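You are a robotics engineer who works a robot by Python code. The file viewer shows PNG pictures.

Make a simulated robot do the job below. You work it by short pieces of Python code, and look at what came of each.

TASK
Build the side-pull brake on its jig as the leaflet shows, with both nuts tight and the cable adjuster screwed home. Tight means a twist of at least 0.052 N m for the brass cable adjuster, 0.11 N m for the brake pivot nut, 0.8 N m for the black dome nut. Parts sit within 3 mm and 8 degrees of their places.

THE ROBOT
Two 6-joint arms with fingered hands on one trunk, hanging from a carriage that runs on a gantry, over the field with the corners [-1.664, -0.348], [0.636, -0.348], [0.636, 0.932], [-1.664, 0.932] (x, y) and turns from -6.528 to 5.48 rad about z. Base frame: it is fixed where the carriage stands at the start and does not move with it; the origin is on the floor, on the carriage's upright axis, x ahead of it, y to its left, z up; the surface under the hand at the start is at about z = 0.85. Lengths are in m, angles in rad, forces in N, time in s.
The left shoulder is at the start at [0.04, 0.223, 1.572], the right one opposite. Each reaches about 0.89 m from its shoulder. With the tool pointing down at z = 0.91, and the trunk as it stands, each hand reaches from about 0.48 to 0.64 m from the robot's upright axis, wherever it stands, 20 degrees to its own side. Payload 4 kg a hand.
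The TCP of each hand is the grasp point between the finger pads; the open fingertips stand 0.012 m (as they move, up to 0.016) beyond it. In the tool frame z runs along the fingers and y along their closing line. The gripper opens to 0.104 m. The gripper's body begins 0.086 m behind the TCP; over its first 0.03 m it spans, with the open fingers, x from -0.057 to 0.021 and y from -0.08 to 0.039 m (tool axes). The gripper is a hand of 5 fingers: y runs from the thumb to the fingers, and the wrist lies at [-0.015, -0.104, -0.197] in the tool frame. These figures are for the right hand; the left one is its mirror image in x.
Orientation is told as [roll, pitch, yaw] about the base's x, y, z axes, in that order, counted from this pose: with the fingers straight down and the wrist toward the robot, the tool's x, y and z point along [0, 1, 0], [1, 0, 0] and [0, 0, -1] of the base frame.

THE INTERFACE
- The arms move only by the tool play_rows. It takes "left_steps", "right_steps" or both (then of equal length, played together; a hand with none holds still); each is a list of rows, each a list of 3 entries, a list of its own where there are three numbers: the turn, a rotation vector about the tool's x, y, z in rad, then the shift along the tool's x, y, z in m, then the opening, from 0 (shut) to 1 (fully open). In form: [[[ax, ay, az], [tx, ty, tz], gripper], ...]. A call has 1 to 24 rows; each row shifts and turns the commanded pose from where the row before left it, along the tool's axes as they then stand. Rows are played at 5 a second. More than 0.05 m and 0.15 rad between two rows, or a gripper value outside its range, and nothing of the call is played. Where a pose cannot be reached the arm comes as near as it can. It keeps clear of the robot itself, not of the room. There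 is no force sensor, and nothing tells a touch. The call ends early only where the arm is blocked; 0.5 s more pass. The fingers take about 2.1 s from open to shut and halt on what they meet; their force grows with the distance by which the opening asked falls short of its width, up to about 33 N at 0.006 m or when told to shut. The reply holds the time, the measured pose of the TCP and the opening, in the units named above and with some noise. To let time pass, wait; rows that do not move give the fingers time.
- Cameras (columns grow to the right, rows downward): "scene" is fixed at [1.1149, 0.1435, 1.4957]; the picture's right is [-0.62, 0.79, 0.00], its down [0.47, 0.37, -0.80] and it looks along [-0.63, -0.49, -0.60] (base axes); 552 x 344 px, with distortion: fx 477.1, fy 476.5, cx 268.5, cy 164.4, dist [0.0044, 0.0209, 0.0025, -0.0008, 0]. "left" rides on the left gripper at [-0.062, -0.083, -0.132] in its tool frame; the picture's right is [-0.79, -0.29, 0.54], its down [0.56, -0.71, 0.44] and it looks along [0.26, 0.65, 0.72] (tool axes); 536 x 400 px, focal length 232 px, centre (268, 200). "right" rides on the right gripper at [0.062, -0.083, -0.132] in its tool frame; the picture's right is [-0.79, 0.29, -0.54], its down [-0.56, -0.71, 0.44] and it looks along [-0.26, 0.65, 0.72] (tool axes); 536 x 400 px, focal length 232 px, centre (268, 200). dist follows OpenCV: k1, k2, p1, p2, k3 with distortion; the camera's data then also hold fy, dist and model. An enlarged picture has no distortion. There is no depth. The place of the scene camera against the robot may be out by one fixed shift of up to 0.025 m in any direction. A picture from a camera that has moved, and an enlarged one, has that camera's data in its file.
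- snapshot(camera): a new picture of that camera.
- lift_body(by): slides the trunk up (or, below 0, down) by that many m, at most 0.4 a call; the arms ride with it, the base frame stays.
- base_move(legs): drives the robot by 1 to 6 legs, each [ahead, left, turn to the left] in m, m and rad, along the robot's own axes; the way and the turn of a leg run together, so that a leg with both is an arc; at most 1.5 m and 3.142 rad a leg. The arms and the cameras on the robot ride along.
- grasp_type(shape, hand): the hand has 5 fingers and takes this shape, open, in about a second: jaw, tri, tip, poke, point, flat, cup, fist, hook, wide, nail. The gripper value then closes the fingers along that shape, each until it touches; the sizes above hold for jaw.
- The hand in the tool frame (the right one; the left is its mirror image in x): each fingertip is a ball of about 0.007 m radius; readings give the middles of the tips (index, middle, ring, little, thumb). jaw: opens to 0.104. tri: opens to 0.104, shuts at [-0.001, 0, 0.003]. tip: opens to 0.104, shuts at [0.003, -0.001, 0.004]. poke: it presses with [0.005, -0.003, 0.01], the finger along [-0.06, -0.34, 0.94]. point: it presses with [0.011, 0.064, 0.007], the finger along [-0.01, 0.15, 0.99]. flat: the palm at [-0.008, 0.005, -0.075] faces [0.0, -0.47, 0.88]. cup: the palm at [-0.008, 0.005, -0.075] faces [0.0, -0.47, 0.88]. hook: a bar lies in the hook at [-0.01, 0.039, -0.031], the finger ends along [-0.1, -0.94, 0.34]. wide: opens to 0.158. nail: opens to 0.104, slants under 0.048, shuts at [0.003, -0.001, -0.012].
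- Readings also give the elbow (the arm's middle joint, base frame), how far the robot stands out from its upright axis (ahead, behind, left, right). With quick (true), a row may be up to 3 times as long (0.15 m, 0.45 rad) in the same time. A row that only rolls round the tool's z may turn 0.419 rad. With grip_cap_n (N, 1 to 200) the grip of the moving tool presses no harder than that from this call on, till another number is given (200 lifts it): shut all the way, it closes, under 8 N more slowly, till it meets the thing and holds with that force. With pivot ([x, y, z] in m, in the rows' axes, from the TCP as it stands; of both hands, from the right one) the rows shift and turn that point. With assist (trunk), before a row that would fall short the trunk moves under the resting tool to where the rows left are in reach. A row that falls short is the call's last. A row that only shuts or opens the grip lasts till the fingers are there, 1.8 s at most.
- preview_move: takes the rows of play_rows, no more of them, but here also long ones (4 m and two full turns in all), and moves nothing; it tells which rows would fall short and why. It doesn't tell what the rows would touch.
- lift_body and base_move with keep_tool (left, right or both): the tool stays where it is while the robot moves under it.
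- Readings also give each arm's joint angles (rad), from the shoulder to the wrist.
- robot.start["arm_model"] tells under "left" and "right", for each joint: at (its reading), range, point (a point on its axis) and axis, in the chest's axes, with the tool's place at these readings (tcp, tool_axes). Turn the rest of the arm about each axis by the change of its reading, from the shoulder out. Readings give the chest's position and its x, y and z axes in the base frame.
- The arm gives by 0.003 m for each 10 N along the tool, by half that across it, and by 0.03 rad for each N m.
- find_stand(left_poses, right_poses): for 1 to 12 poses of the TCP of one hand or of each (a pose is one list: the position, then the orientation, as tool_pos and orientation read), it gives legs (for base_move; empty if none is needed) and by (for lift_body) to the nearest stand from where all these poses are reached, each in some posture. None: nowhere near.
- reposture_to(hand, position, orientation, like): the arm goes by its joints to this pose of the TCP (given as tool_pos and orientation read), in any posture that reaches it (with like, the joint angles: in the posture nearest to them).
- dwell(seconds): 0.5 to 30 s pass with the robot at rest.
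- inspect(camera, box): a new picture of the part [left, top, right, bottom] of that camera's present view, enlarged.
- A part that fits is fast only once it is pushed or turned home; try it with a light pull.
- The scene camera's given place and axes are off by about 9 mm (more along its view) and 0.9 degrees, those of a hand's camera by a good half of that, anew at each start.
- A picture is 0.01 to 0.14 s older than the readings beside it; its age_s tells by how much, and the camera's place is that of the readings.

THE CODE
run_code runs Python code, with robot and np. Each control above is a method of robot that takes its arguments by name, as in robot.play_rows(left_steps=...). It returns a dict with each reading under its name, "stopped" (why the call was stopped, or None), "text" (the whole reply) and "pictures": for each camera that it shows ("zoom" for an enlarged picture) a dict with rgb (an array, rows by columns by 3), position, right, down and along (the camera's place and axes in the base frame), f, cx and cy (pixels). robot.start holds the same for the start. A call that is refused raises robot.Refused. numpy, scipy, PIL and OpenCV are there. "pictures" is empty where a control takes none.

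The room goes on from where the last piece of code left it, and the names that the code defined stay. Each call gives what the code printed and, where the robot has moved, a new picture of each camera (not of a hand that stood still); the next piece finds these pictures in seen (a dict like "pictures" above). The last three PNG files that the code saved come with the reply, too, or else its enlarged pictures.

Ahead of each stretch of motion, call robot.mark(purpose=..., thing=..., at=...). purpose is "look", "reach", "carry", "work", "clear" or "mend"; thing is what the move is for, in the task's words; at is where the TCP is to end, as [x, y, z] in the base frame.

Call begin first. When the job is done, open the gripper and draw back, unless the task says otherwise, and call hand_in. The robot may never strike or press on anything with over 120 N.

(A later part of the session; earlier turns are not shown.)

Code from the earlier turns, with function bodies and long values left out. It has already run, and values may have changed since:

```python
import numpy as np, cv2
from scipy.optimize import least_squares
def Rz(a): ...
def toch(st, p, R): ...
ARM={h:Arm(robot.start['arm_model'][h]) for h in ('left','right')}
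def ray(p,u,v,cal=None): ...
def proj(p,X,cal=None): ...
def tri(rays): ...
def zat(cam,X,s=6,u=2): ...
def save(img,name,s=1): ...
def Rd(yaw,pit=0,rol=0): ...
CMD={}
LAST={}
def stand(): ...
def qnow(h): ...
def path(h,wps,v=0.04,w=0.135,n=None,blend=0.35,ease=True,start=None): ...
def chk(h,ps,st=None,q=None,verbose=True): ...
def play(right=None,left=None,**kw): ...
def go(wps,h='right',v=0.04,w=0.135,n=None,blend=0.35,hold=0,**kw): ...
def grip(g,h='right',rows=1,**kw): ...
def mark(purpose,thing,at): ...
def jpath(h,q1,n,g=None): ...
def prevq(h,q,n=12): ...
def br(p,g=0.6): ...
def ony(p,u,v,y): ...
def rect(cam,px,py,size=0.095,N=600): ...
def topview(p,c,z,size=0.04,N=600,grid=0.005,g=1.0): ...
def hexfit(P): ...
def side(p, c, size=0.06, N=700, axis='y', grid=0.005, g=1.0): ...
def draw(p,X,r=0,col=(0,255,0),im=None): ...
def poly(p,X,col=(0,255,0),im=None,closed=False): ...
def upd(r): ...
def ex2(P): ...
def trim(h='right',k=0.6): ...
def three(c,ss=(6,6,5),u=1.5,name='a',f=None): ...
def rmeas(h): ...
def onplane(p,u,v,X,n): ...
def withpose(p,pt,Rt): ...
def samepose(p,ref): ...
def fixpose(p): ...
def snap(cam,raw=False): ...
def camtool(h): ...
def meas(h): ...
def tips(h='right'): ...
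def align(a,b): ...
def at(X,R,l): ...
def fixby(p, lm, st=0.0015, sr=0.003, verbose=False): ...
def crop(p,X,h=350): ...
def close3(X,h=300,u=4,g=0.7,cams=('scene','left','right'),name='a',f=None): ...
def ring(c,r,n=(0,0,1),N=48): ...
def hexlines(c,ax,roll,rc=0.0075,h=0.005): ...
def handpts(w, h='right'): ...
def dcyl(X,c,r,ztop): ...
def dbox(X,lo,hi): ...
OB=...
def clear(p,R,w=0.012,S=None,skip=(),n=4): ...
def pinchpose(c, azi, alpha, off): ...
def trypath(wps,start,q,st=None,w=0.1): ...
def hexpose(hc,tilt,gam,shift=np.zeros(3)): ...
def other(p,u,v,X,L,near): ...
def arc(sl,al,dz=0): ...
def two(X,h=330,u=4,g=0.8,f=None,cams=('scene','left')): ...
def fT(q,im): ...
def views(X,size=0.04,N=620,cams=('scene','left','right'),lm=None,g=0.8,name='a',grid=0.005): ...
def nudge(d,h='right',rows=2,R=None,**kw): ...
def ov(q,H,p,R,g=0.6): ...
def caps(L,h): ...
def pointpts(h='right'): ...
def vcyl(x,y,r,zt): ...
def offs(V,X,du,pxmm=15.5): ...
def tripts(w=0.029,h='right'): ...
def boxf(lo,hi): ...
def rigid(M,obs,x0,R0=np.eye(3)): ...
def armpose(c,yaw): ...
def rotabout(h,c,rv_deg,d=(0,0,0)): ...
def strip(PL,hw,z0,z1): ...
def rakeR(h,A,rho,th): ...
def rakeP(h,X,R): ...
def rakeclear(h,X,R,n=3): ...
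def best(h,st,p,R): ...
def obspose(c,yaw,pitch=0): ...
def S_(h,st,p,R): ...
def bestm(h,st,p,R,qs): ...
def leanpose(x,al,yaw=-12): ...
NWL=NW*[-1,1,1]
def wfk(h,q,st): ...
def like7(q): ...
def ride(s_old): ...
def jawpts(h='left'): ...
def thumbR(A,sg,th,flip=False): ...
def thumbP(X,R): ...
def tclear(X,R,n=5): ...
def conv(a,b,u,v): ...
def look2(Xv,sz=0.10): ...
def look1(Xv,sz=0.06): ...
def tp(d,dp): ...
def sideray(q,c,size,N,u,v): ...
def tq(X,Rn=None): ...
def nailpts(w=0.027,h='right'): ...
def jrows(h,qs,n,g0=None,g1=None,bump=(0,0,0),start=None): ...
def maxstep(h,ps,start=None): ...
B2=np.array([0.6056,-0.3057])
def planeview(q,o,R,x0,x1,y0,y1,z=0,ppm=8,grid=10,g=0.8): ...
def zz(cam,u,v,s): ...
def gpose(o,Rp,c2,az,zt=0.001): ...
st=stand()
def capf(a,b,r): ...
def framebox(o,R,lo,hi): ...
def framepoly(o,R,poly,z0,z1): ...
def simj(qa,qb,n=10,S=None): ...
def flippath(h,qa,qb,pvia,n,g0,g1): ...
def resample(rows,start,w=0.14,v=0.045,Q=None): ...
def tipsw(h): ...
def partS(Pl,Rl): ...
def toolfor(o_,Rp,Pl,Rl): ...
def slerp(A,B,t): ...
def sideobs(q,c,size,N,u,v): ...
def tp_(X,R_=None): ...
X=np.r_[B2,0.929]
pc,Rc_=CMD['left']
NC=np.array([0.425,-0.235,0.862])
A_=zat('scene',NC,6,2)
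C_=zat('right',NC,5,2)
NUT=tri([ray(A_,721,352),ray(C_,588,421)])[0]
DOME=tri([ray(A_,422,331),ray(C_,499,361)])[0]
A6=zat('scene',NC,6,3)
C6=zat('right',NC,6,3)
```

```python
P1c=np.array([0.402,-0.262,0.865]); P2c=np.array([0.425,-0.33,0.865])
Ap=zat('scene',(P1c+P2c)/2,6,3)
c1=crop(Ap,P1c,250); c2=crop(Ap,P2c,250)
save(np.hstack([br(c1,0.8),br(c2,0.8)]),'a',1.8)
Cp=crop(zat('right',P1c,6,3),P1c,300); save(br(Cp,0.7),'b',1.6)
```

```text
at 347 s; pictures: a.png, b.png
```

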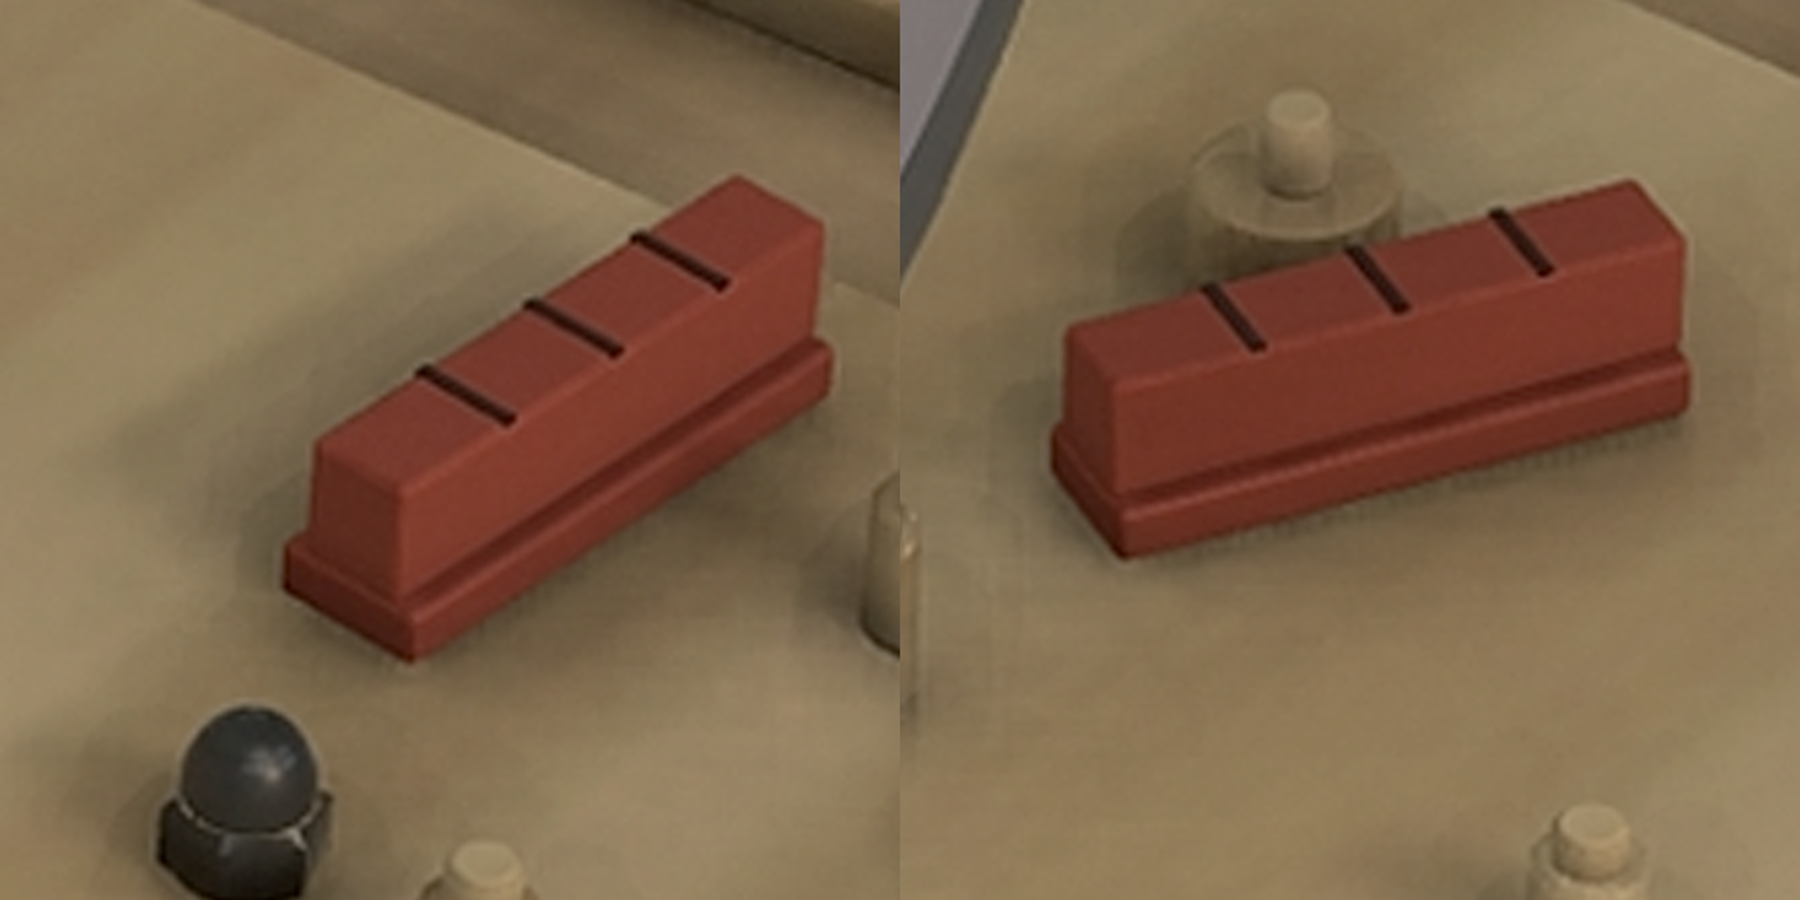

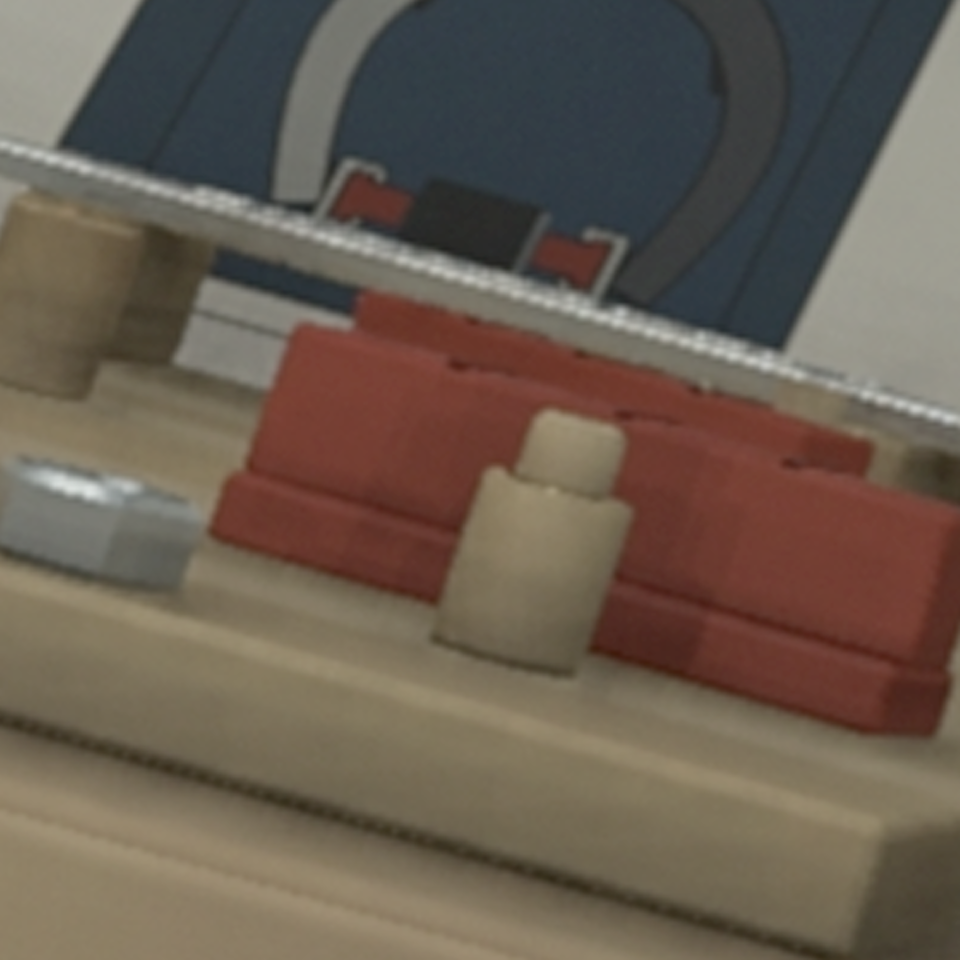

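```python
def padpt(x,k,sa,sb,lv):
    L_,Wb,Wt,H_,hb,z0=x[6:12]; c_=x[3*k:3*k+3]; w_=(Wb if lv<2 else Wt)/2
    return np.r_[c_[:2],z0]+Rz(c_[2])@np.array([sa*L_/2,sb*w_,(0,hb,H_)[lv]])
O_=[(c1,0,1,1,0,415,661),(c1,0,1,-1,0,283,587),(c1,0,-1,1,0,832,391),(c1,0,1,1,1,415,617),(c1,0,1,1,2,403,491),(c1,0,1,-1,2,316,441),(c1,0,-1,-1,2,739,174),(c1,0,-1,1,2,825,221),
(c2,1,1,1,0,225,559),(c2,1,1,-1,0,151,469),(c2,1,-1,1,0,791,408),(c2,1,1,1,1,225,515),(c2,1,1,1,2,217,384),(c2,1,1,-1,2,166,328),(c2,1,-1,-1,2,734,178),(c2,1,-1,1,2,787,235)]
O_=[(o[0],*o[1:5],(o[5]+.5)/1.8-.5,(o[6]+.5)/1.8-.5) for o in O_]+[(Cp,0,1,1,0,208/1.6,535/1.6),(Cp,0,-1,1,0,876/1.6,733/1.6),(Cp,0,1,1,2,298/1.6,322/1.6)]
s_=least_squares(lambda x:np.concatenate([proj(o[0],padpt(x,*o[1:5]))-o[5:7] for o in O_]),np.r_[0.40,-0.26,0,0.42,-0.33,0.3,0.04,0.012,0.008,0.014,0.004,0.8577],x_scale=0.001)
PADX=s_.x; print(PADX.round(4),np.degrees(PADX[[2,5]]),s_.fun.round(1))
for k in (0,1):
    OB['pad%d'%(k+1)]=framebox(np.r_[PADX[3*k:3*k+2],PADX[11]],Rz(PADX[3*k+2]),(-PADX[6]*500,-PADX[7]*450,0),(PADX[6]*500,PADX[7]*450,PADX[9]*1000))
NUT=np.array([0.408,-0.2108,0.8577]); DOME=np.array([0.4395,-0.2529,0.8577])
OB['nut']=vcyl(NUT[0],NUT[1],0.0055,0.8628); OB['dome']=vcyl(DOME[0],DOME[1],0.0055,0.8697)
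for nm,C0,n0 in (('nut',NUT,31),('dome',DOME,44)):
    for k in range(-5,1):
        yaw=n0+60*k+16
        R_=Rd(yaw); p_=at(C0+[0,0,0.0012],R_,NWL)
        print(nm,yaw,clear(p_,R_,S=nailpts(0.014,'left'),skip=(nm,'boards','table'),n=3))
```

```text
[ 0.3925 -0.2589 -0.1243  0.4147 -0.3354 -0.4735  0.0437  0.0115  0.0076  0.0133  0.0038  0.8578] [ -7.1225 -27.1293] [-1.2  0.9 -0.6  0.3 -0.4 -0.7  1.   0.1  0.7 -0.6  0.7 -0.2  0.  -1.   0.4 -1.  -0.8  0.5 -0.2  0.3  0.2 -0.8 -0.1 -0.  -0.9  1.3  0.6 -0.5  1.2 -0.7 -0.1
 -0.3  1.  -0.6 -2.3 -0.3 -0.3  2.1]
nut -253 [(0.5, 'pad1', 19), (6.9, 'peg3', 15), (13.0, 'dome', 19)]
nut -193 [(-5.2, 'peg2', 19), (5.6, 'peg3', 36), (13.4, 'pad1', 46)]
nut -133 [(-6.4, 'peg3', 2), (5.2, 'pad1', 33), (16.6, 'peg2', 50)]
nut -73 [(3.7, 'pad1', 5), (7.1, 'dome', 33), (7.9, 'peg2', 46)]
nut -13 [(-1.3, 'peg2', 5), (16.1, 'peg3', 14), (17.1, 'dome', 5)]
nut 47 [(-5.6, 'peg3', 16), (10.0, 'pad1', 19), (28.4, 'peg2', 0)]
dome -240 [(-8.4, 'peg5', 19), (2.8, 'peg2', 0), (8.3, 'pad1', 37)]
dome -180 [(-1.3, 'pad1', 3), (10.0, 'peg3', 6), (14.6, 'peg2', 14)]
dome -120 [(-2.0, 'peg2', 16), (4.4, 'pad1', 2), (8.1, 'peg5', 46)]
dome -60 [(-4.8, 'peg5', 3), (0.5, 'peg2', 15), (9.0, 'nut', 19)]
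dome 0 [(-1.1, 'pad1', 19), (4.9, 'peg2', 37), (7.1, 'peg3', 19)]
dome 60 [(-2.2, 'peg2', 1), (2.4, 'pad1', 17), (19.3, 'nut', 46)]
at 347 s; pictures: none, as the robot has not moved
```

```python
print(st)
def seq(h,st_,poses,q_):
    out=[]
    for p_,R_ in poses:
        pc_,Rc2=toch(st_,p_,R_); q_,e_=ARM[h].ik(pc_,Rc2,q_,it=30); out.append((ARM[h].margin(q_) if e_<1e-4 else -1,q_))
    return out
qm=np.array([-0.14,0.22,1.71,0.05,-0.94,0.29])
def nl(X,yaw): R_=Rd(yaw); return at(X,R_,NWL),R_
res=[]
for dx in (-0.06,-0.09,-0.12):
  for dy in (0,-0.03):
    for dh in (0,8,-8):
      for dz in (0,0.03):
        s2=np.array(st,float)+[dx,dy,np.radians(dh),dz]
        a=seq('left',s2,[nl(np.r_[B2,0.925],y) for y in (-90,-50,-10,25)],qm); b=seq('left',s2,[nl(np.r_[B2,0.925],y) for y in (-130,-170,-215)],qm)
        c_=seq('left',s2,[nl(NUT,-73)],qm); d_=seq('left',s2,[nl(DOME,-130),nl(DOME,-180)],qm); e_=seq('left',s2,[(np.array([0.42,-0.406,0.878]),Rd(-90))],qm)
        m=[min(x[0] for x in a),min(x[0] for x in b),c_[0][0],min(x[0] for x in d_),e_[0][0]]
        res.append((round(min(m),2),dx,dy,dh,dz,np.round(m,2).tolist()))
for r_ in sorted(res,reverse=True)[:14]: print(r_)
```

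```text
(0.3406, 0.1968, np.float64(-1.7709376238413026), 1.4724)
(np.float64(0.15), -0.12, 0, -8, 0.03, [0.27, 0.28, 0.15, 0.52, 0.35])
(np.float64(0.15), -0.12, 0, -8, 0, [0.17, 0.22, 0.15, 0.56, 0.36])
(np.float64(0.13), -0.12, -0.03, -8, 0.03, [0.23, 0.29, 0.13, 0.51, 0.34])
(np.float64(0.12), -0.12, -0.03, -8, 0, [0.14, 0.26, 0.12, 0.55, 0.35])
(np.float64(0.08), -0.09, 0, -8, 0.03, [0.24, 0.27, 0.08, 0.44, 0.29])
(np.float64(0.07), -0.09, 0, -8, 0, [0.14, 0.22, 0.07, 0.47, 0.3])
(np.float64(0.06), -0.09, -0.03, -8, 0.03, [0.2, 0.29, 0.06, 0.43, 0.28])
(np.float64(0.05), -0.12, 0, 0, 0, [0.24, 0.19, 0.05, 0.42, 0.22])
(np.float64(0.04), -0.12, -0.03, 0, 0.03, [0.29, 0.23, 0.04, 0.4, 0.21])
(np.float64(0.03), -0.09, -0.03, -8, 0, [0.11, 0.27, 0.03, 0.46, 0.29])
(np.float64(0.02), -0.06, 0, -8, 0.03, [0.22, 0.27, 0.02, 0.37, 0.23])
(np.float64(0.02), -0.12, -0.03, 0, 0, [0.2, 0.15, 0.02, 0.42, 0.22])
(-1, -0.06, 0, 8, 0.03, [0.14, -1.0, -1.0, 0.14, 0.0])
(-1, -0.06, 0, 8, 0, [0.14, 0.21, -1.0, 0.13, -1.0])
at 347 s; pictures: none, as the robot has not moved
```

```python
qr0=qnow('right'); res=[]
for dx in (-0.04,-0.08,-0.12,-0.16):
  for dy in (0.03,0,-0.03):
    for dh in (-4,-10,-16,-22):
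        dz=0.02
        s2=np.array(st,float)+[dx,dy,np.radians(dh),dz]
        a=seq('left',s2,[nl(np.r_[B2,0.925],y) for y in (-90,-50,-10,20)],qm); b=seq('left',s2,[nl(np.r_[B2,0.925],y) for y in (-130,-170,-220)],qm)
        c_=seq('left',s2,[nl(NUT,-73)],qm); d_=seq('left',s2,[nl(DOME,-130),nl(DOME,-180)],qm); e_=seq('left',s2,[(np.array([0.42,-0.406,0.878]),Rd(-90))],qm)
        f_=seq('right',s2,[CMD['right']],qr0)
        m=[min(x[0] for x in a),min(x[0] for x in b),c_[0][0],min(x[0] for x in d_),e_[0][0]]
        res.append((round(float(min(m)),2),dx,dy,dh,np.round(m,2).tolist(),round(float(f_[0][0]),2)))
for r_ in sorted(res,reverse=True)[:16]: print(r_)
save(snap('right')['rgb'],'a',1.5)
print(CMD['right'][0]+CMD['right'][1]@np.array([-0.015,-0.104,-0.197]))
```

```text
(0.3, -0.16, 0, -16, [0.31, 0.3, 0.35, 0.64, 0.58], -1.0)
(0.29, -0.16, -0.03, -16, [0.29, 0.37, 0.31, 0.56, 0.57], -1.0)
(0.28, -0.12, 0.03, -22, [0.28, 0.35, 0.34, 0.63, 0.6], -1.0)
(0.27, -0.12, 0.03, -16, [0.27, 0.29, 0.27, 0.66, 0.5], -1.0)
(0.25, -0.16, -0.03, -10, [0.28, 0.26, 0.25, 0.66, 0.47], -1.0)
(0.24, -0.12, 0, -16, [0.24, 0.32, 0.24, 0.64, 0.49], -1.0)
(0.21, -0.08, 0.03, -22, [0.21, 0.39, 0.25, 0.64, 0.52], -1.0)
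(0.21, -0.12, -0.03, -16, [0.22, 0.35, 0.21, 0.61, 0.48], -1.0)
(0.19, -0.08, 0, -22, [0.19, 0.28, 0.2, 0.61, 0.51], -1.0)
(0.19, -0.16, -0.03, -4, [0.3, 0.21, 0.19, 0.58, 0.36], -1.0)
(0.18, -0.08, 0.03, -16, [0.22, 0.29, 0.18, 0.56, 0.42], -1.0)
(0.17, -0.12, 0, -10, [0.26, 0.24, 0.17, 0.56, 0.39], -1.0)
(0.16, -0.08, -0.03, -22, [0.18, 0.19, 0.16, 0.55, 0.49], -1.0)
(0.15, -0.04, 0.03, -22, [0.16, 0.41, 0.15, 0.54, 0.44], -1.0)
(0.15, -0.12, -0.03, -10, [0.23, 0.27, 0.15, 0.55, 0.38], -1.0)
(0.14, -0.08, 0, -16, [0.19, 0.34, 0.14, 0.54, 0.41], -1.0)
[0.1954 0.1983 0.8861]
at 347 s; pictures: a.png
```

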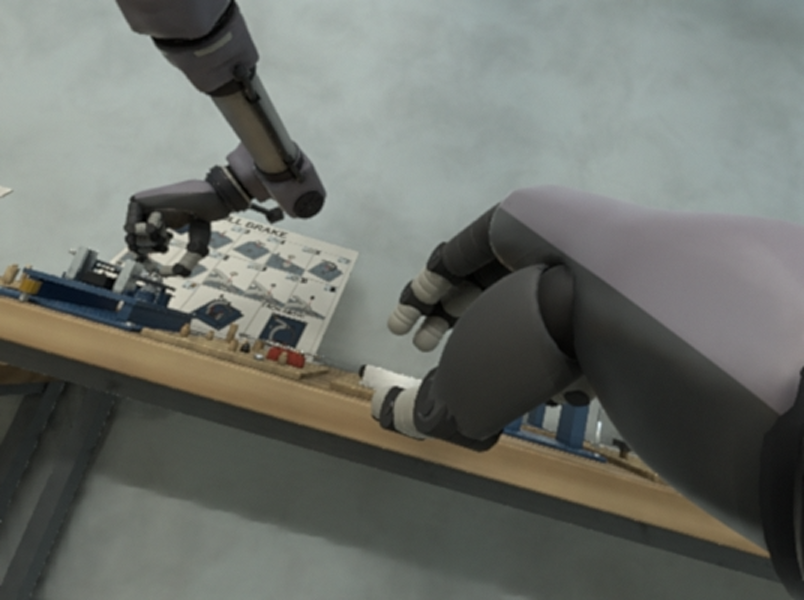

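```python
S2=np.array(st,float)+[-0.12,0.01,np.radians(-14),0]
a=seq('left',S2,[nl(np.r_[B2,0.925],y) for y in (-90,-50,-10,10,20,30)],qm); b=seq('left',S2,[nl(np.r_[B2,0.925],y) for y in (-130,-170,-210,-230,-240)],qm)
print([round(x[0],2) for x in a],[round(x[0],2) for x in b],seq('left',S2,[nl(NUT,-73)],qm))
CR=np.array([0.062,-0.083,-0.132]); pr,Rr=CMD['right']; print(pr+Rr@CR)
ALG=np.array([-0.26,0.65,0.72]); RGT=np.array([-0.79,0.29,-0.54]); DWN=np.array([-0.56,-0.71,0.44])
def rpix(cam,R_,X): Y=R_.T@(X-cam); return np.array([268+232*(Y@RGT)/(Y@ALG),200+232*(Y@DWN)/(Y@ALG)]).round()
res=[]
for cx in (0.12,0.15,0.18,0.21):
  for cy in (0.16,0.10,0.04,-0.02):
    for yw in (10,20,30):
        R_=Rz(np.radians(yw))@Rr; cam=np.array([cx,cy,0.91]); p_=cam-R_@CR
        m,q_=seq('right',S2,[(p_,R_)],qr0)[0]
        if m>0.08: res.append((round(np.linalg.norm(cam[:2]-B2),3),cx,cy,yw,round(float(m),2),p_.round(3),rpix(cam,R_,np.r_[B2,0.92]),rpix(cam,R_,NUT),q_.round(2)))
for r_ in sorted(res,key=lambda x:x[0])[:14]: print(r_)
```

```text
[np.float64(0.5), np.float64(0.67), np.float64(0.46), np.float64(0.27), np.float64(0.19), np.float64(0.12)] [np.float64(0.53), np.float64(0.9), np.float64(0.36), np.float64(0.18), np.float64(0.11)] [(np.float64(0.23064682789774066), array([-0.4561,  0.0556,  1.677 , -0.5462, -0.8113,  1.0769]))]
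[0.2897 0.1581 0.8954]
(np.float64(0.673), 0.12, 0.16, 10, 0.14, array([ 0.137, -0.007,  0.909]), array([ 90., 187.]), array([123., 234.]), array([-0.47, -0.04,  1.39,  2.13, -1.17, -2.15]))
(np.float64(0.673), 0.12, 0.16, 20, 0.11, array([ 0.166, -0.001,  0.909]), array([144., 204.]), array([171., 246.]), array([-0.44, -0.07,  1.39,  1.96, -1.27, -2.05]))
at 347 s; pictures: none, as the robot has not moved
```

```python
qm2=np.array([0.02,0.3,1.57,0.99,-1.18,-0.94])
for nm,C0,n0,ys in (('nut',NUT,31,range(-200,-60,7)),('dome',DOME,44,range(-200,-90,7))):
    for yaw in ys:
        R_=Rd(yaw); p_=at(C0+[0,0,0.0015],R_,NWL); off=(yaw-16-n0+30)%60-30
        print(nm,yaw,'off flats',off,'m',round(seq('left',st,[(p_,R_)],qm2)[0][0],2),clear(p_,R_,S=nailpts(0.013,'left'),skip=(nm,'boards','table','nut'),n=3))
for x_ in (0.41,0.43,0.45):
    print(x_,[ (y,round(seq('left',st,[(np.array([x_,-0.406,0.878]),Rd(y))],qm)[0][0],2)) for y in (-90,-100,-80)])
```

```text
nut -200 off flats -7 m 0.11 [(-5.5, 'peg2', 19), (6.8, 'peg3', 37), (9.9, 'dome', 19)]
nut -193 off flats 0 m 0.12 [(-4.7, 'peg2', 19), (5.8, 'peg3', 36), (13.7, 'dome', 19)]
nut -186 off flats 7 m 0.12 [(-1.9, 'peg2', 19), (4.8, 'peg3', 36), (11.6, 'pad1', 46)]
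nut -179 off flats 14 m 0.12 [(1.9, 'peg2', 19), (4.3, 'peg3', 36), (10.3, 'pad1', 46)]
nut -172 off flats 21 m 0.11 [(3.9, 'peg3', 35), (6.1, 'peg2', 19), (9.5, 'pad1', 46)]
nut -165 off flats 28 m 0.1 [(3.4, 'peg3', 35), (9.2, 'pad1', 46), (10.3, 'peg2', 19)]
nut -158 off flats -25 m 0.08 [(3.4, 'peg3', 35), (9.1, 'pad1', 46), (14.6, 'peg2', 19)]
nut -151 off flats -18 m 0.06 [(1.7, 'peg3', 2), (8.3, 'pad1', 33), (18.6, 'peg2', 17)]
nut -144 off flats -11 m 0.04 [(-1.4, 'peg3', 2), (6.8, 'pad1', 33), (20.0, 'peg2', 50)]
nut -137 off flats -4 m 0.01 [(-4.6, 'peg3', 2), (5.8, 'pad1', 33), (17.8, 'peg2', 50)]
nut -130 off flats 3 m -1 [(-7.7, 'peg3', 2), (5.2, 'pad1', 33), (16.2, 'peg2', 50)]
nut -123 off flats 10 m -1 [(-10.4, 'peg3', 2), (4.9, 'pad1', 33), (14.6, 'dome', 46)]
nut -116 off flats 17 m -1 [(-8.5, 'peg3', 2), (4.9, 'pad1', 33), (12.2, 'dome', 46)]
nut -109 off flats 24 m -1 [(-5.4, 'peg3', 2), (4.6, 'pad1', 5), (10.9, 'dome', 46)]
nut -102 off flats -29 m -1 [(-2.2, 'peg3', 2), (3.6, 'pad1', 5), (10.6, 'dome', 46)]
nut -95 off flats -22 m -1 [(0.9, 'peg3', 2), (3.1, 'pad1', 5), (10.2, 'peg2', 48)]
nut -88 off flats -15 m -1 [(3.0, 'pad1', 5), (3.8, 'peg3', 1), (8.6, 'peg2', 46)]
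nut -81 off flats -8 m -1 [(3.3, 'pad1', 5), (6.3, 'peg3', 1), (7.8, 'dome', 33)]
nut -74 off flats -1 m -1 [(4.2, 'pad1', 5), (7.4, 'dome', 33), (8.2, 'peg2', 46)]
nut -67 off flats 6 m -1 [(5.5, 'pad1', 5), (5.8, 'peg2', 33), (8.0, 'dome', 33)]
dome -200 off flats -20 m 0.2 [(3.6, 'pad1', 33), (6.7, 'peg3', 6), (9.8, 'peg5', 17)]
dome -193 off flats -13 m 0.21 [(3.6, 'pad1', 33), (6.8, 'peg3', 6), (13.5, 'peg5', 17)]
dome -186 off flats -6 m 0.21 [(1.9, 'pad1', 3), (8.2, 'peg3', 6), (15.7, 'peg2', 14)]
dome -179 off flats 1 m 0.22 [(-1.9, 'pad1', 3), (10.9, 'peg3', 6), (14.3, 'peg2', 14)]
dome -172 off flats 8 m 0.21 [(-5.7, 'pad1', 3), (12.9, 'peg2', 14), (14.4, 'peg3', 6)]
dome -165 off flats 15 m 0.2 [(-8.4, 'pad1', 3), (11.4, 'peg2', 14), (14.6, 'peg5', 50)]
dome -158 off flats 22 m 0.19 [(-8.4, 'pad1', 3), (9.9, 'peg2', 14), (14.0, 'peg5', 50)]
dome -151 off flats 29 m 0.17 [(-8.4, 'pad1', 3), (8.2, 'peg2', 15), (12.7, 'peg5', 49)]
dome -144 off flats -24 m 0.15 [(-6.6, 'pad1', 3), (6.1, 'peg2', 15), (12.0, 'peg5', 49)]
dome -137 off flats -17 m 0.12 [(-3.5, 'pad1', 3), (3.8, 'peg2', 15), (10.5, 'peg5', 48)]
dome -130 off flats -10 m 0.09 [(-0.0, 'pad1', 3), (1.6, 'peg2', 15), (10.0, 'peg5', 46)]
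dome -123 off flats -3 m 0.06 [(-0.9, 'peg2', 16), (3.2, 'pad1', 2), (8.6, 'peg5', 46)]
dome -116 off flats 4 m 0.03 [(-3.7, 'peg2', 16), (6.3, 'pad1', 2), (8.2, 'peg5', 35)]
dome -109 off flats 11 m -1 [(-6.4, 'peg2', 16), (6.2, 'peg5', 35), (9.5, 'pad1', 2)]
dome -102 off flats 18 m -1 [(-9.1, 'peg2', 16), (4.1, 'peg5', 33), (12.3, 'pad1', 1)]
dome -95 off flats 25 m -1 [(-10.5, 'peg2', 16), (2.8, 'peg5', 33), (14.8, 'pad1', 1)]
0.41 [(-90, -1), (-100, np.float64(0.01)), (-80, -1)]
0.43 [(-90, np.float64(0.02)), (-100, np.float64(0.05)), (-80, -1)]
0.45 [(-90, np.float64(0.05)), (-100, np.float64(0.08)), (-80, np.float64(0.03))]
at 347 s; pictures: none, as the robot has not moved
```

```python
pc,Rc_=CMD['left']
def nailc(w):  # pinch centre (tool frame, left hand) at nail level
    return np.array([-0.0037,-0.0014,-0.0043])
YN=-176; RN=Rd(YN); pn=at(NUT+[0,0,0.0008],RN,nailc(0.015))
print(pn)
rel=[(pc+[0,0,-0.002],Rc_,0),(pc+[0,0,-0.002],Rc_,0.15),(pc+[0,0,0.004],Rc_,0.16),(pc+[0,0,0.014],Rc_,0.16)]
wps=[(pc+[-0.005,0.0,0.035],Rd(-20),0.16),(np.array([0.565,-0.29,0.96]),Rd(-90),0.16),(np.array([0.48,-0.24,0.94]),Rd(-150),0.15),(pn+[0.004,0.0,0.04],Rd(-174),0.14),(pn+[0,0,0.012],RN,0.14)]
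ps=path('left',wps,v=0.025,w=0.14,start=rel[-1]); chk('left',rel+ps)
print(len(ps),maxstep('left',rel+ps))
print([clear(p_,R_,S=nailpts(0.016,'left'),n=1)[0][:2] for p_,R_,g_ in ps])
```

```text
[ 0.4069 -0.2146  0.8542]
left rows 29 maxerr 0.0000 margin 0.12 maxdq 0.14 min|q6| 1.09 qend [-0.01 -0.05  1.58  0.57 -1.41 -1.35]
25 (np.float64(0.135), np.float64(0.024))
[(15.3, 'bolt'), (22.9, 'bolt'), (28.5, 'bolt'), (29.8, 'bolt'), (31.2, 'bolt'), (33.2, 'bolt'), (36.0, 'bolt'), (39.4, 'bolt'), (43.4, 'bolt'), (47.9, 'bolt'), (50.0, 'holderR'), (49.0, 'holderR'), (48.0, 'holderR'), (47.4, 'holderR'), (47.6, 'holderR'), (49.0, 'holderR'), (51.3, 'holderR'), (54.9, 'holderR'), (58.6, 'darkarm'), (63.6, 'darkarm'), (52.7, 'peg2'), (40.2, 'peg2'), (29.5, 'peg3'), (15.4, 'peg2'), (9.8, 'peg2')]
at 347 s; pictures: none, as the robot has not moved
```

```python
mark('clear','washer',ps[0][0])
play(left=rel+ps[:1])
mark('reach','brake pivot nut',pn)
play(left=ps[1:])
V=views(np.r_[B2,0.92],cams=('scene','right'),name='b')
V=views(NUT+[0,0,0.008],size=0.05)
```

```text
left t=349.2 pos [ 0.6062 -0.3063  0.9337] rpy [ 0.  -0.1 -6.7] w 0.0158 err mm [ 1.  -3.  -0.4] deg [ 0.01 -0.15  0.16] q [ 0.16 -0.04  1.36 -0.68 -1.59  1.67] zc 1.473
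left t=354.4 pos [ 0.4052 -0.2139  0.8654] rpy [  -0.1    0.1 -175.9] w 0.0157 err mm [-1.7  0.7 -0.8] deg [ 0.06 -0.06  0.13] q [-0.   -0.06  1.58  0.57 -1.41 -1.35] zc 1.473
at 354 s; pictures: scene, left, b.png, a.png
```

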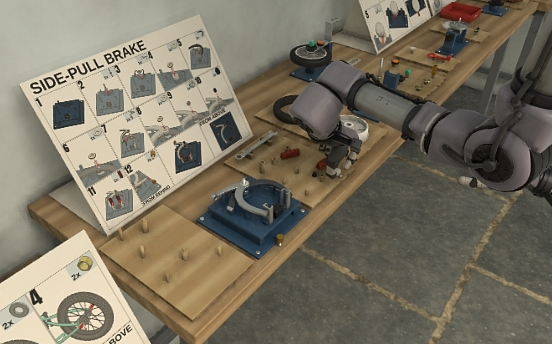

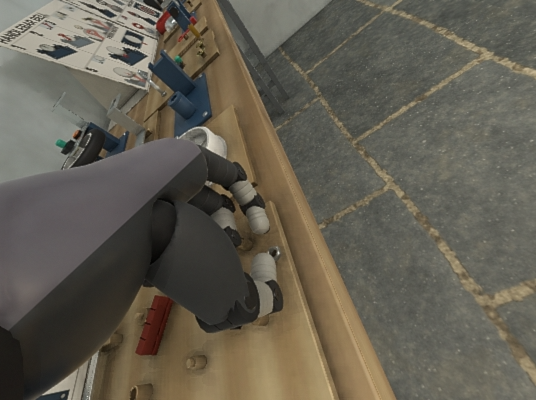

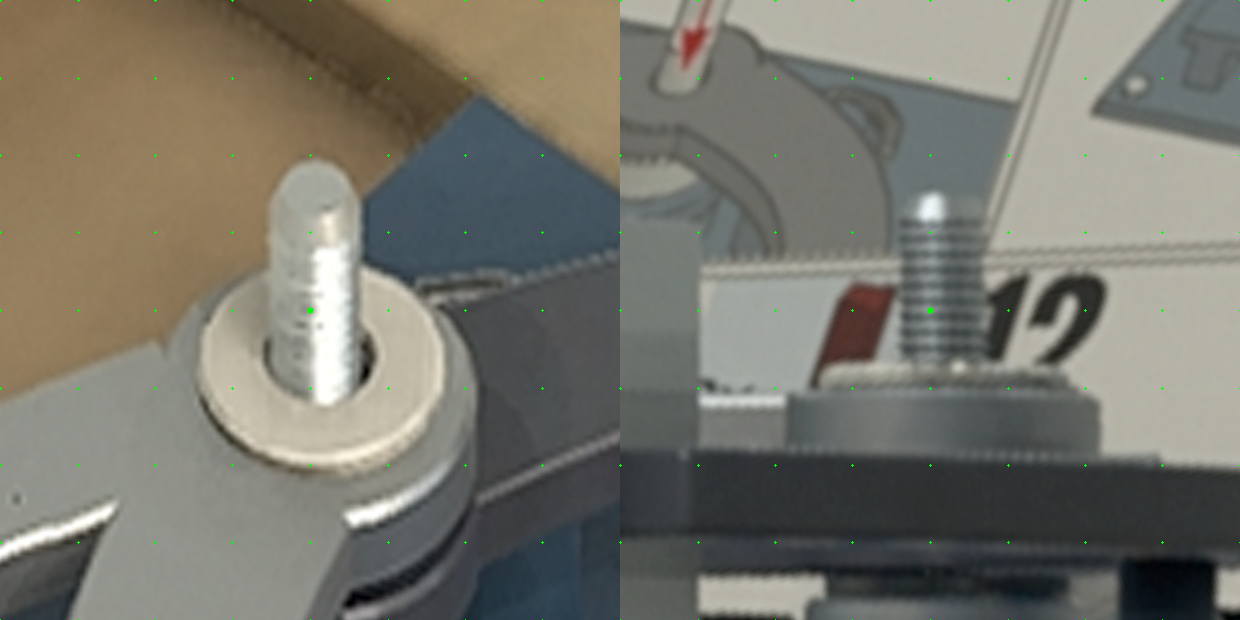

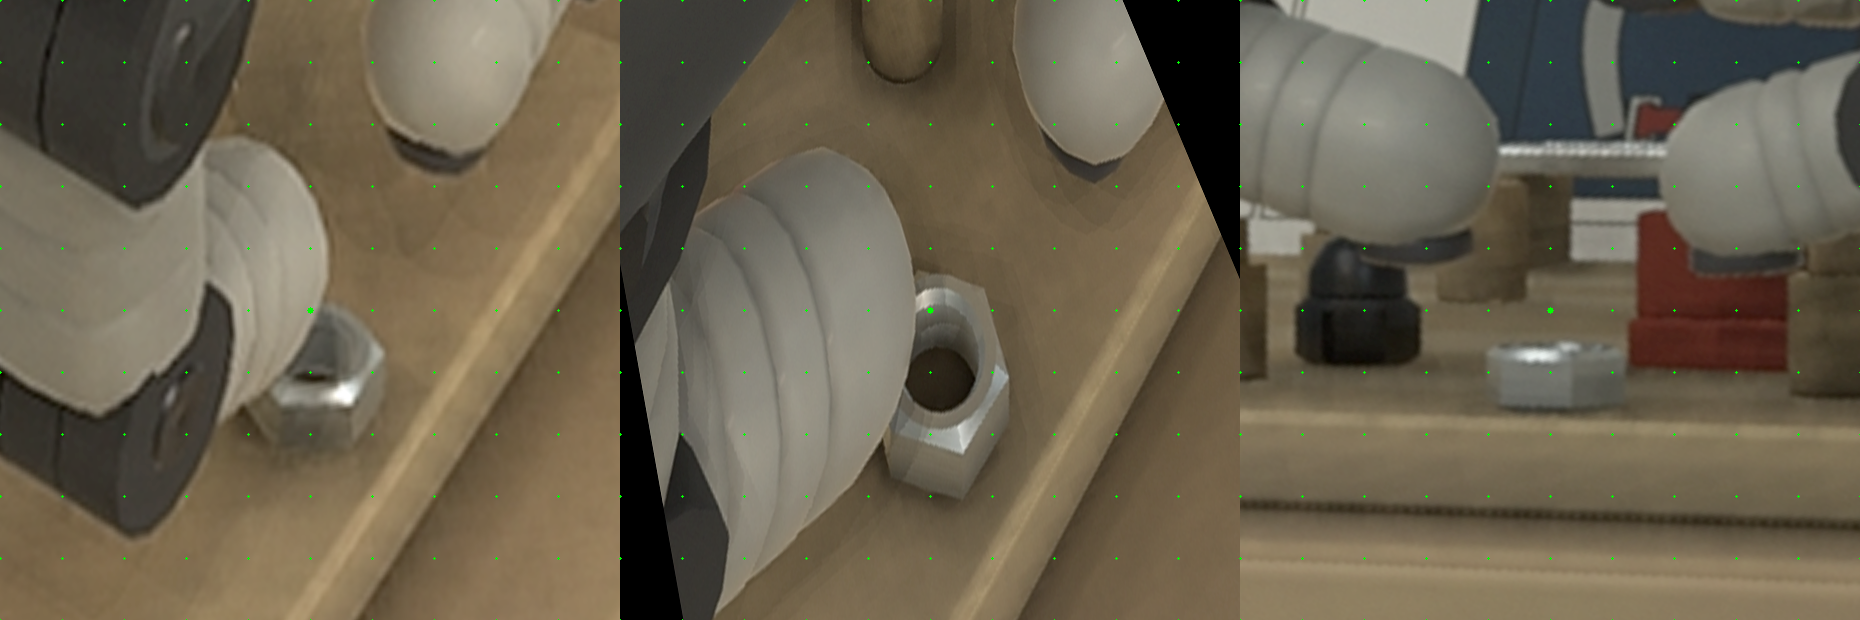

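```python
pc,Rc_=CMD['left']
play(left=[(pc+np.array(d)*0.001,Rc_,0.14) for d in ((1.5,-0.4,-3),(2.1,-0.6,-7),(2.1,-0.6,-9.5))])
V=views(NUT+[0,0,0.008],size=0.05)
```

```text
left t=355.2 pos [ 0.4079 -0.2151  0.8566] rpy [  -0.1   -0.  -175.9] w 0.0157 err mm [-1.1  0.1 -0.1] deg [0.09 0.03 0.11] q [ 0.   -0.05  1.54  0.58 -1.39 -1.37] zc 1.473
at 355 s; pictures: scene, left, a.png
```

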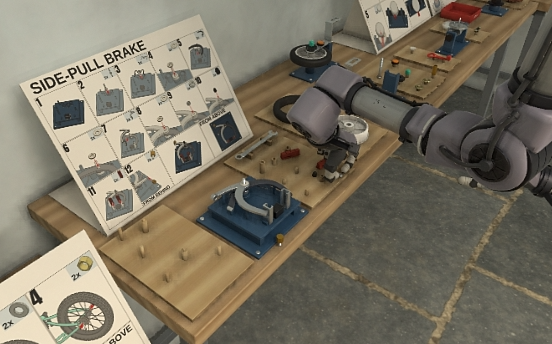

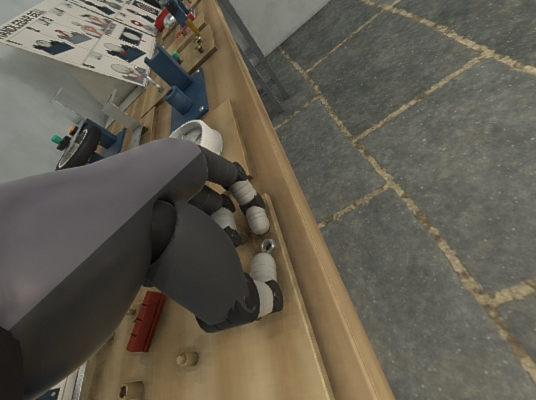

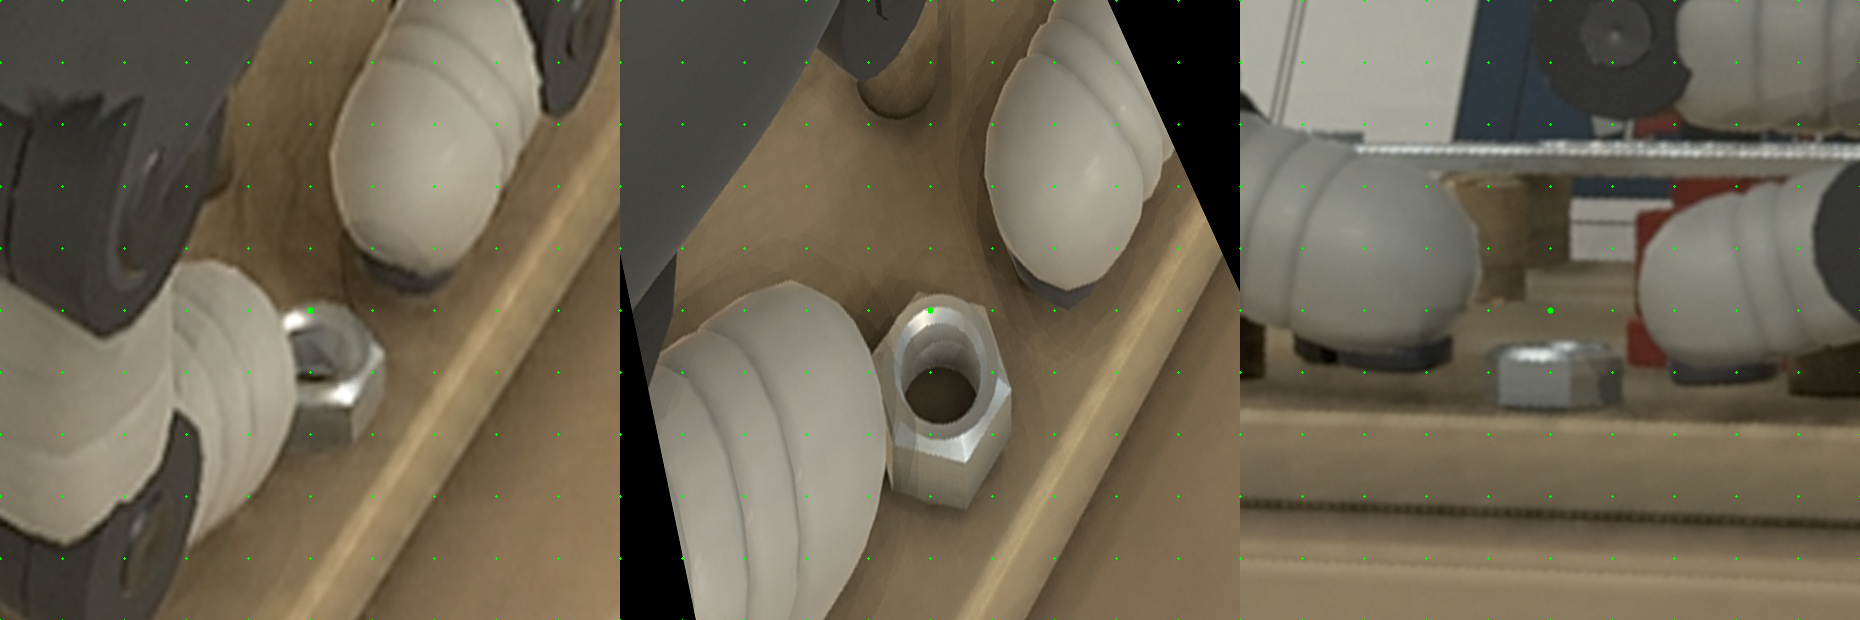

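```python
pc,Rc_=CMD['left']; pc=pc+[0,0,-0.0015]
play(left=[(pc,Rc_,0.14)]+[(pc,Rc_,0)]*5,grip_cap_n=5)
print(LAST['left_width'],LAST['left_fingertips'])
V=views(NUT+[0,0,0.008],size=0.04)
```

```text
left t=357.0 pos [ 0.4075 -0.2136  0.8558] rpy [  -0.     0.1 -175.9] w 0.0062 err mm [-1.4  1.6  0.6] deg [ 0.01 -0.06  0.12] q [ 0.   -0.05  1.54  0.58 -1.38 -1.37] zc 1.473
0.0062 [[-0.0071, 0.0087, -0.0121], [0.0104, -0.0027, -0.0559], [0.027, -0.006, -0.0626], [0.0419, -0.0091, -0.0676], [-0.0014, -0.0136, -0.0125]]
at 357 s; pictures: scene, left, a.png
```

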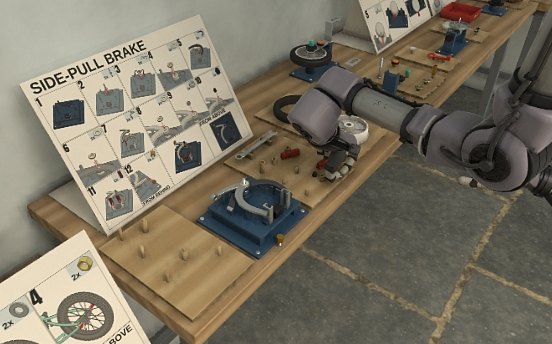

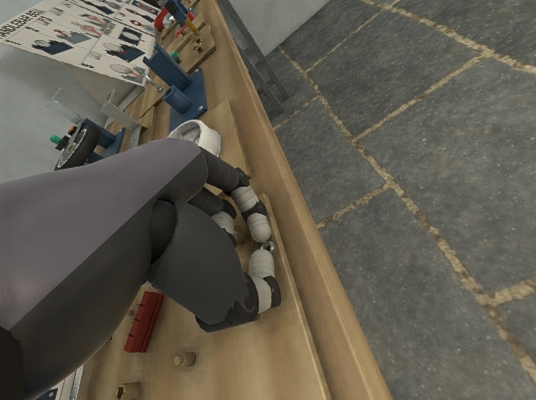

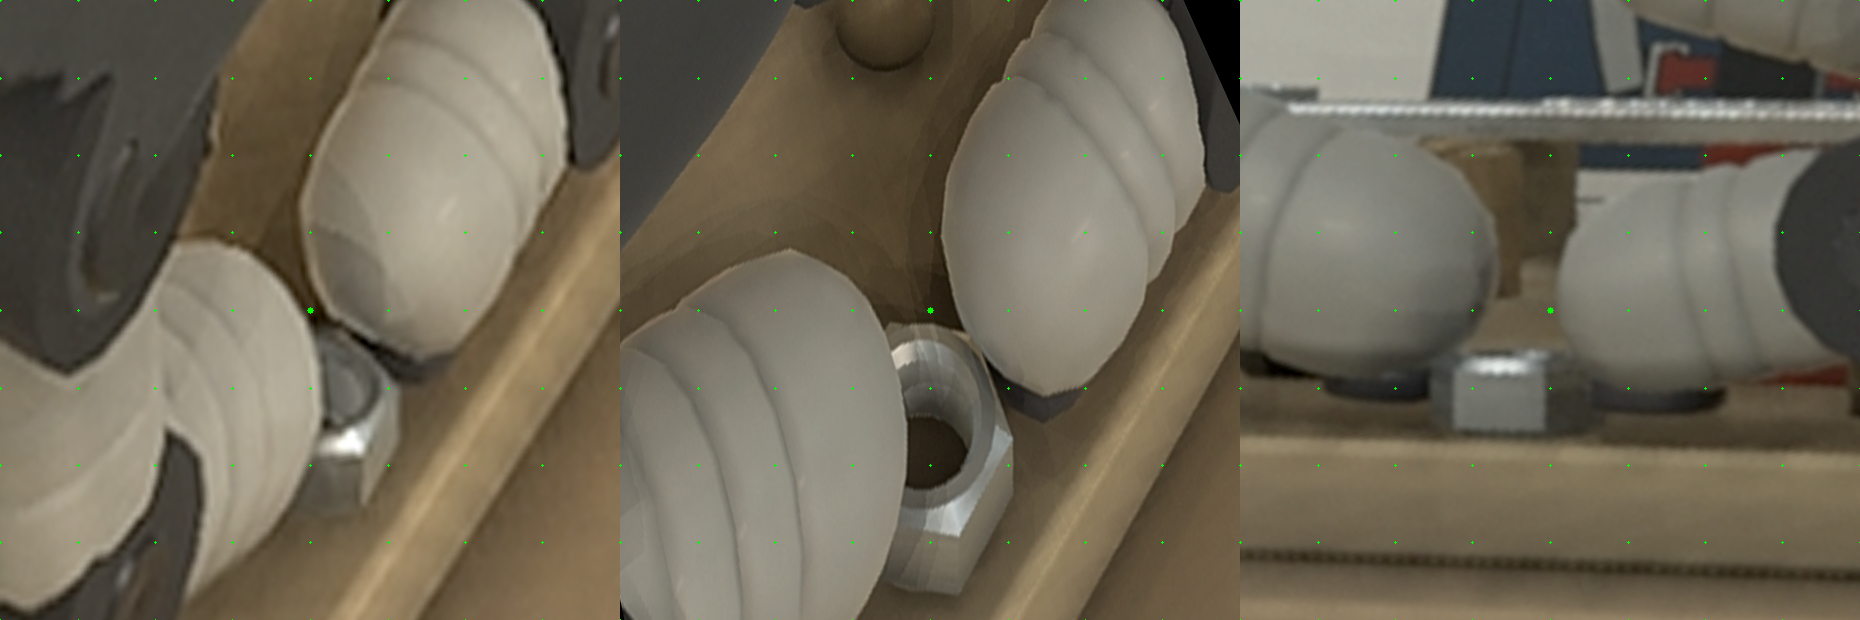

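```python
mark('carry','brake pivot nut',np.r_[B2,0.929])
play(left=[(pc+np.array([0,0,d])*0.001,Rc_,0) for d in (2,7,14,22)])
print(LAST['left_width'],LAST['left_fingertips'])
X=NUT+[0.002,0.001,0.0245]
V=views(X,size=0.03)
```

```text
left t=358.3 pos [ 0.4097 -0.215   0.8759] rpy [   0.     0.1 -175.9] w 0.006 err mm [ 0.8  0.2 -1.3] deg [-0.   -0.06  0.11] q [-0.01 -0.05  1.62  0.58 -1.44 -1.33] zc 1.473
0.006 [[-0.0071, 0.0087, -0.0121], [0.0095, -0.0041, -0.0568], [0.027, -0.006, -0.0626], [0.0419, -0.0083, -0.0688], [-0.0014, -0.0136, -0.0125]]
at 358 s; pictures: scene, left, a.png
```

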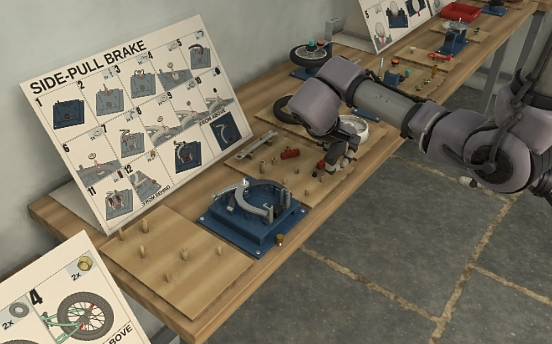

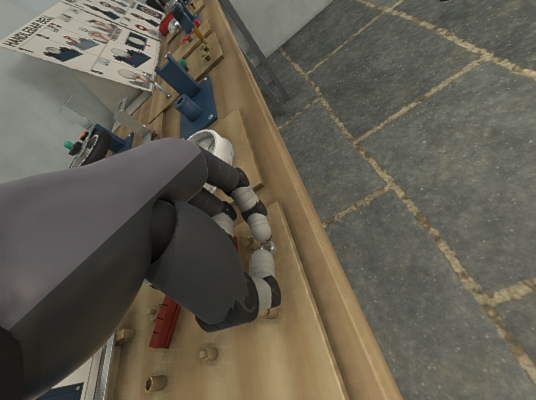

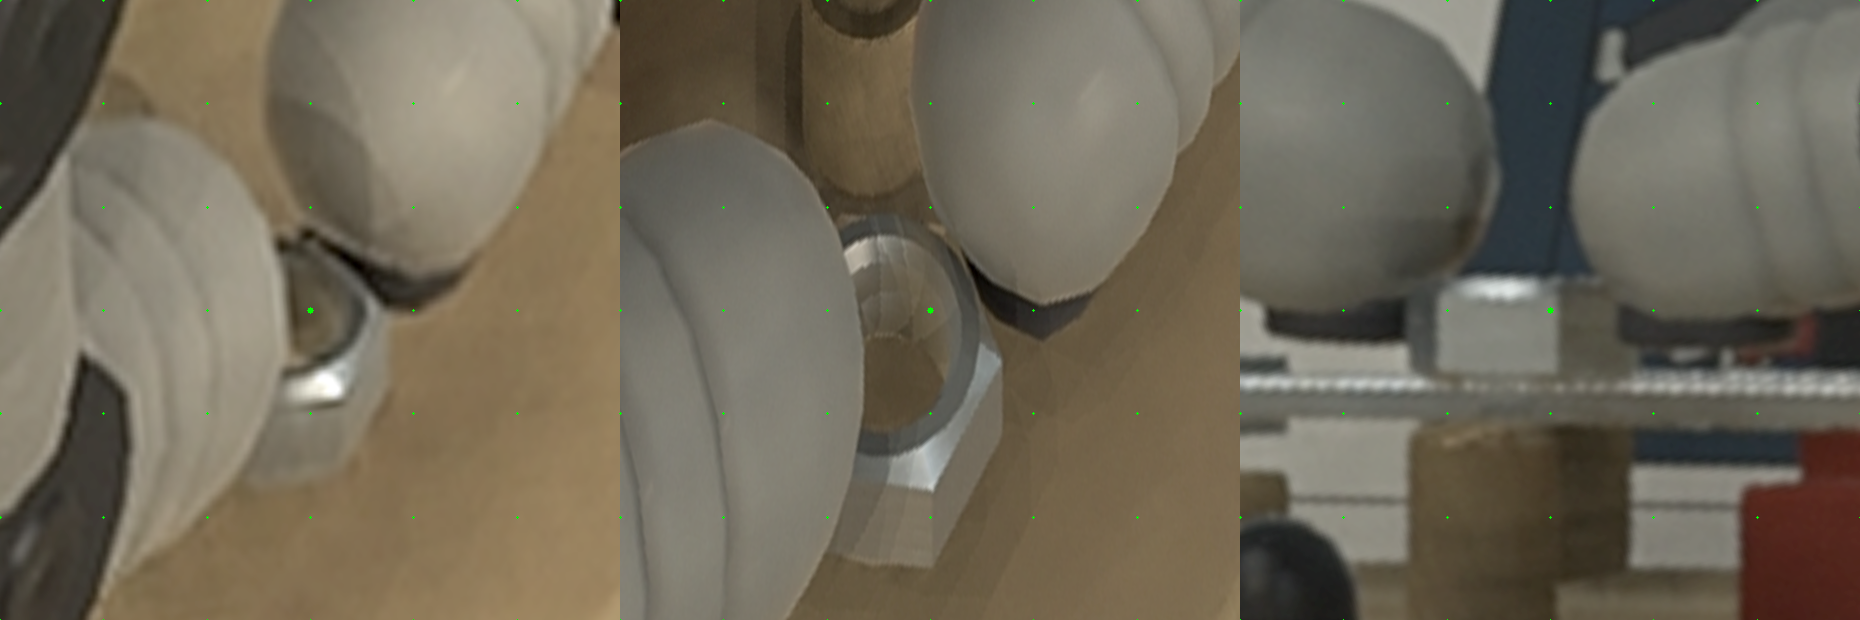

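```python
NL=np.array([-0.0039,-0.0024,-0.0032])   # nut axis, at its underside, tool frame
BT=np.array([0.6050,-0.3057])
Vb=[zat('scene',np.r_[B2,0.925],6,2),zat('right',np.r_[B2,0.925],6,2)]
save(np.hstack([side(p_,np.r_[B2,0.925],0.02,620,'v',g=0.8) for p_ in Vb]),'a')
Y0=24
pc,Rc_=CMD['left']
pb=at(np.r_[BT,0.933],Rd(Y0),NL)
wps=[(pc+[0.012,-0.005,0.035],Rd(-165),0),(np.array([0.50,-0.255,0.95]),Rd(-115),0),(np.array([0.575,-0.295,0.952]),Rd(-45),0),(pb+[-0.002,0,0.010],Rd(Y0-12),0),(pb,Rd(Y0),0)]
ps=path('left',wps,v=0.025,w=0.14); chk('left',ps); print(maxstep('left',ps))
print([clear(p_,R_,S=nailpts(0.006,'left'),n=1,skip=('nut',))[0][:2] for p_,R_,g_ in ps])
for rw,kw in (([[[0,0,0.3],[0.001,0,0],0]],{}),([[[0,0,0.3],[0,0,0.0001],0]],{'pivot':[-0.004,-0.002,0]}),([[[0,0,0.3],[0,0,0],0]],{'pivot':[-0.004,-0.002,0]})):
    try: print(robot.preview_move(left_steps=rw,**kw)['text'][:100])
    except Exception as e_: print('ERR',e_)
print(robot.play_rows.__doc__)
```

```text
left rows 27 maxerr 0.0000 margin 0.09 maxdq 0.15 min|q6| 1.07 qend [ 0.32 -0.02  1.15 -0.55 -1.85  2.15]
(np.float64(0.137), np.float64(0.023))
[(27.0, 'peg3'), (45.6, 'peg2'), (51.8, 'peg2'), (57.5, 'peg2'), (63.1, 'peg2'), (70.6, 'peg2'), (68.8, 'darkarm'), (66.2, 'darkarm'), (64.2, 'darkarm'), (60.5, 'darkarm'), (56.6, 'darkarm'), (53.4, 'darkarm'), (51.2, 'darkarm'), (49.5, 'darkarm'), (48.5, 'darkarm'), (43.2, 'bolt'), (37.8, 'bolt'), (33.5, 'bolt'), (29.8, 'bolt'), (26.6, 'bolt'), (23.7, 'bolt'), (21.6, 'bolt'), (19.9, 'bolt'), (18.5, 'bolt'), (15.3, 'bolt'), (11.0, 'bolt'), (8.9, 'bolt')]
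every row is in reach
left fingertips at the last pose, as now bent (base frame): [[0.404, -0.209, 0
every row is in reach
left fingertips at the last pose, as now bent (base frame): [[0.403, -0.207, 0
every row is in reach
left fingertips at the last pose, as now bent (base frame): [[0.403, -0.207, 0
None
at 358 s; pictures: scene, a.png
```

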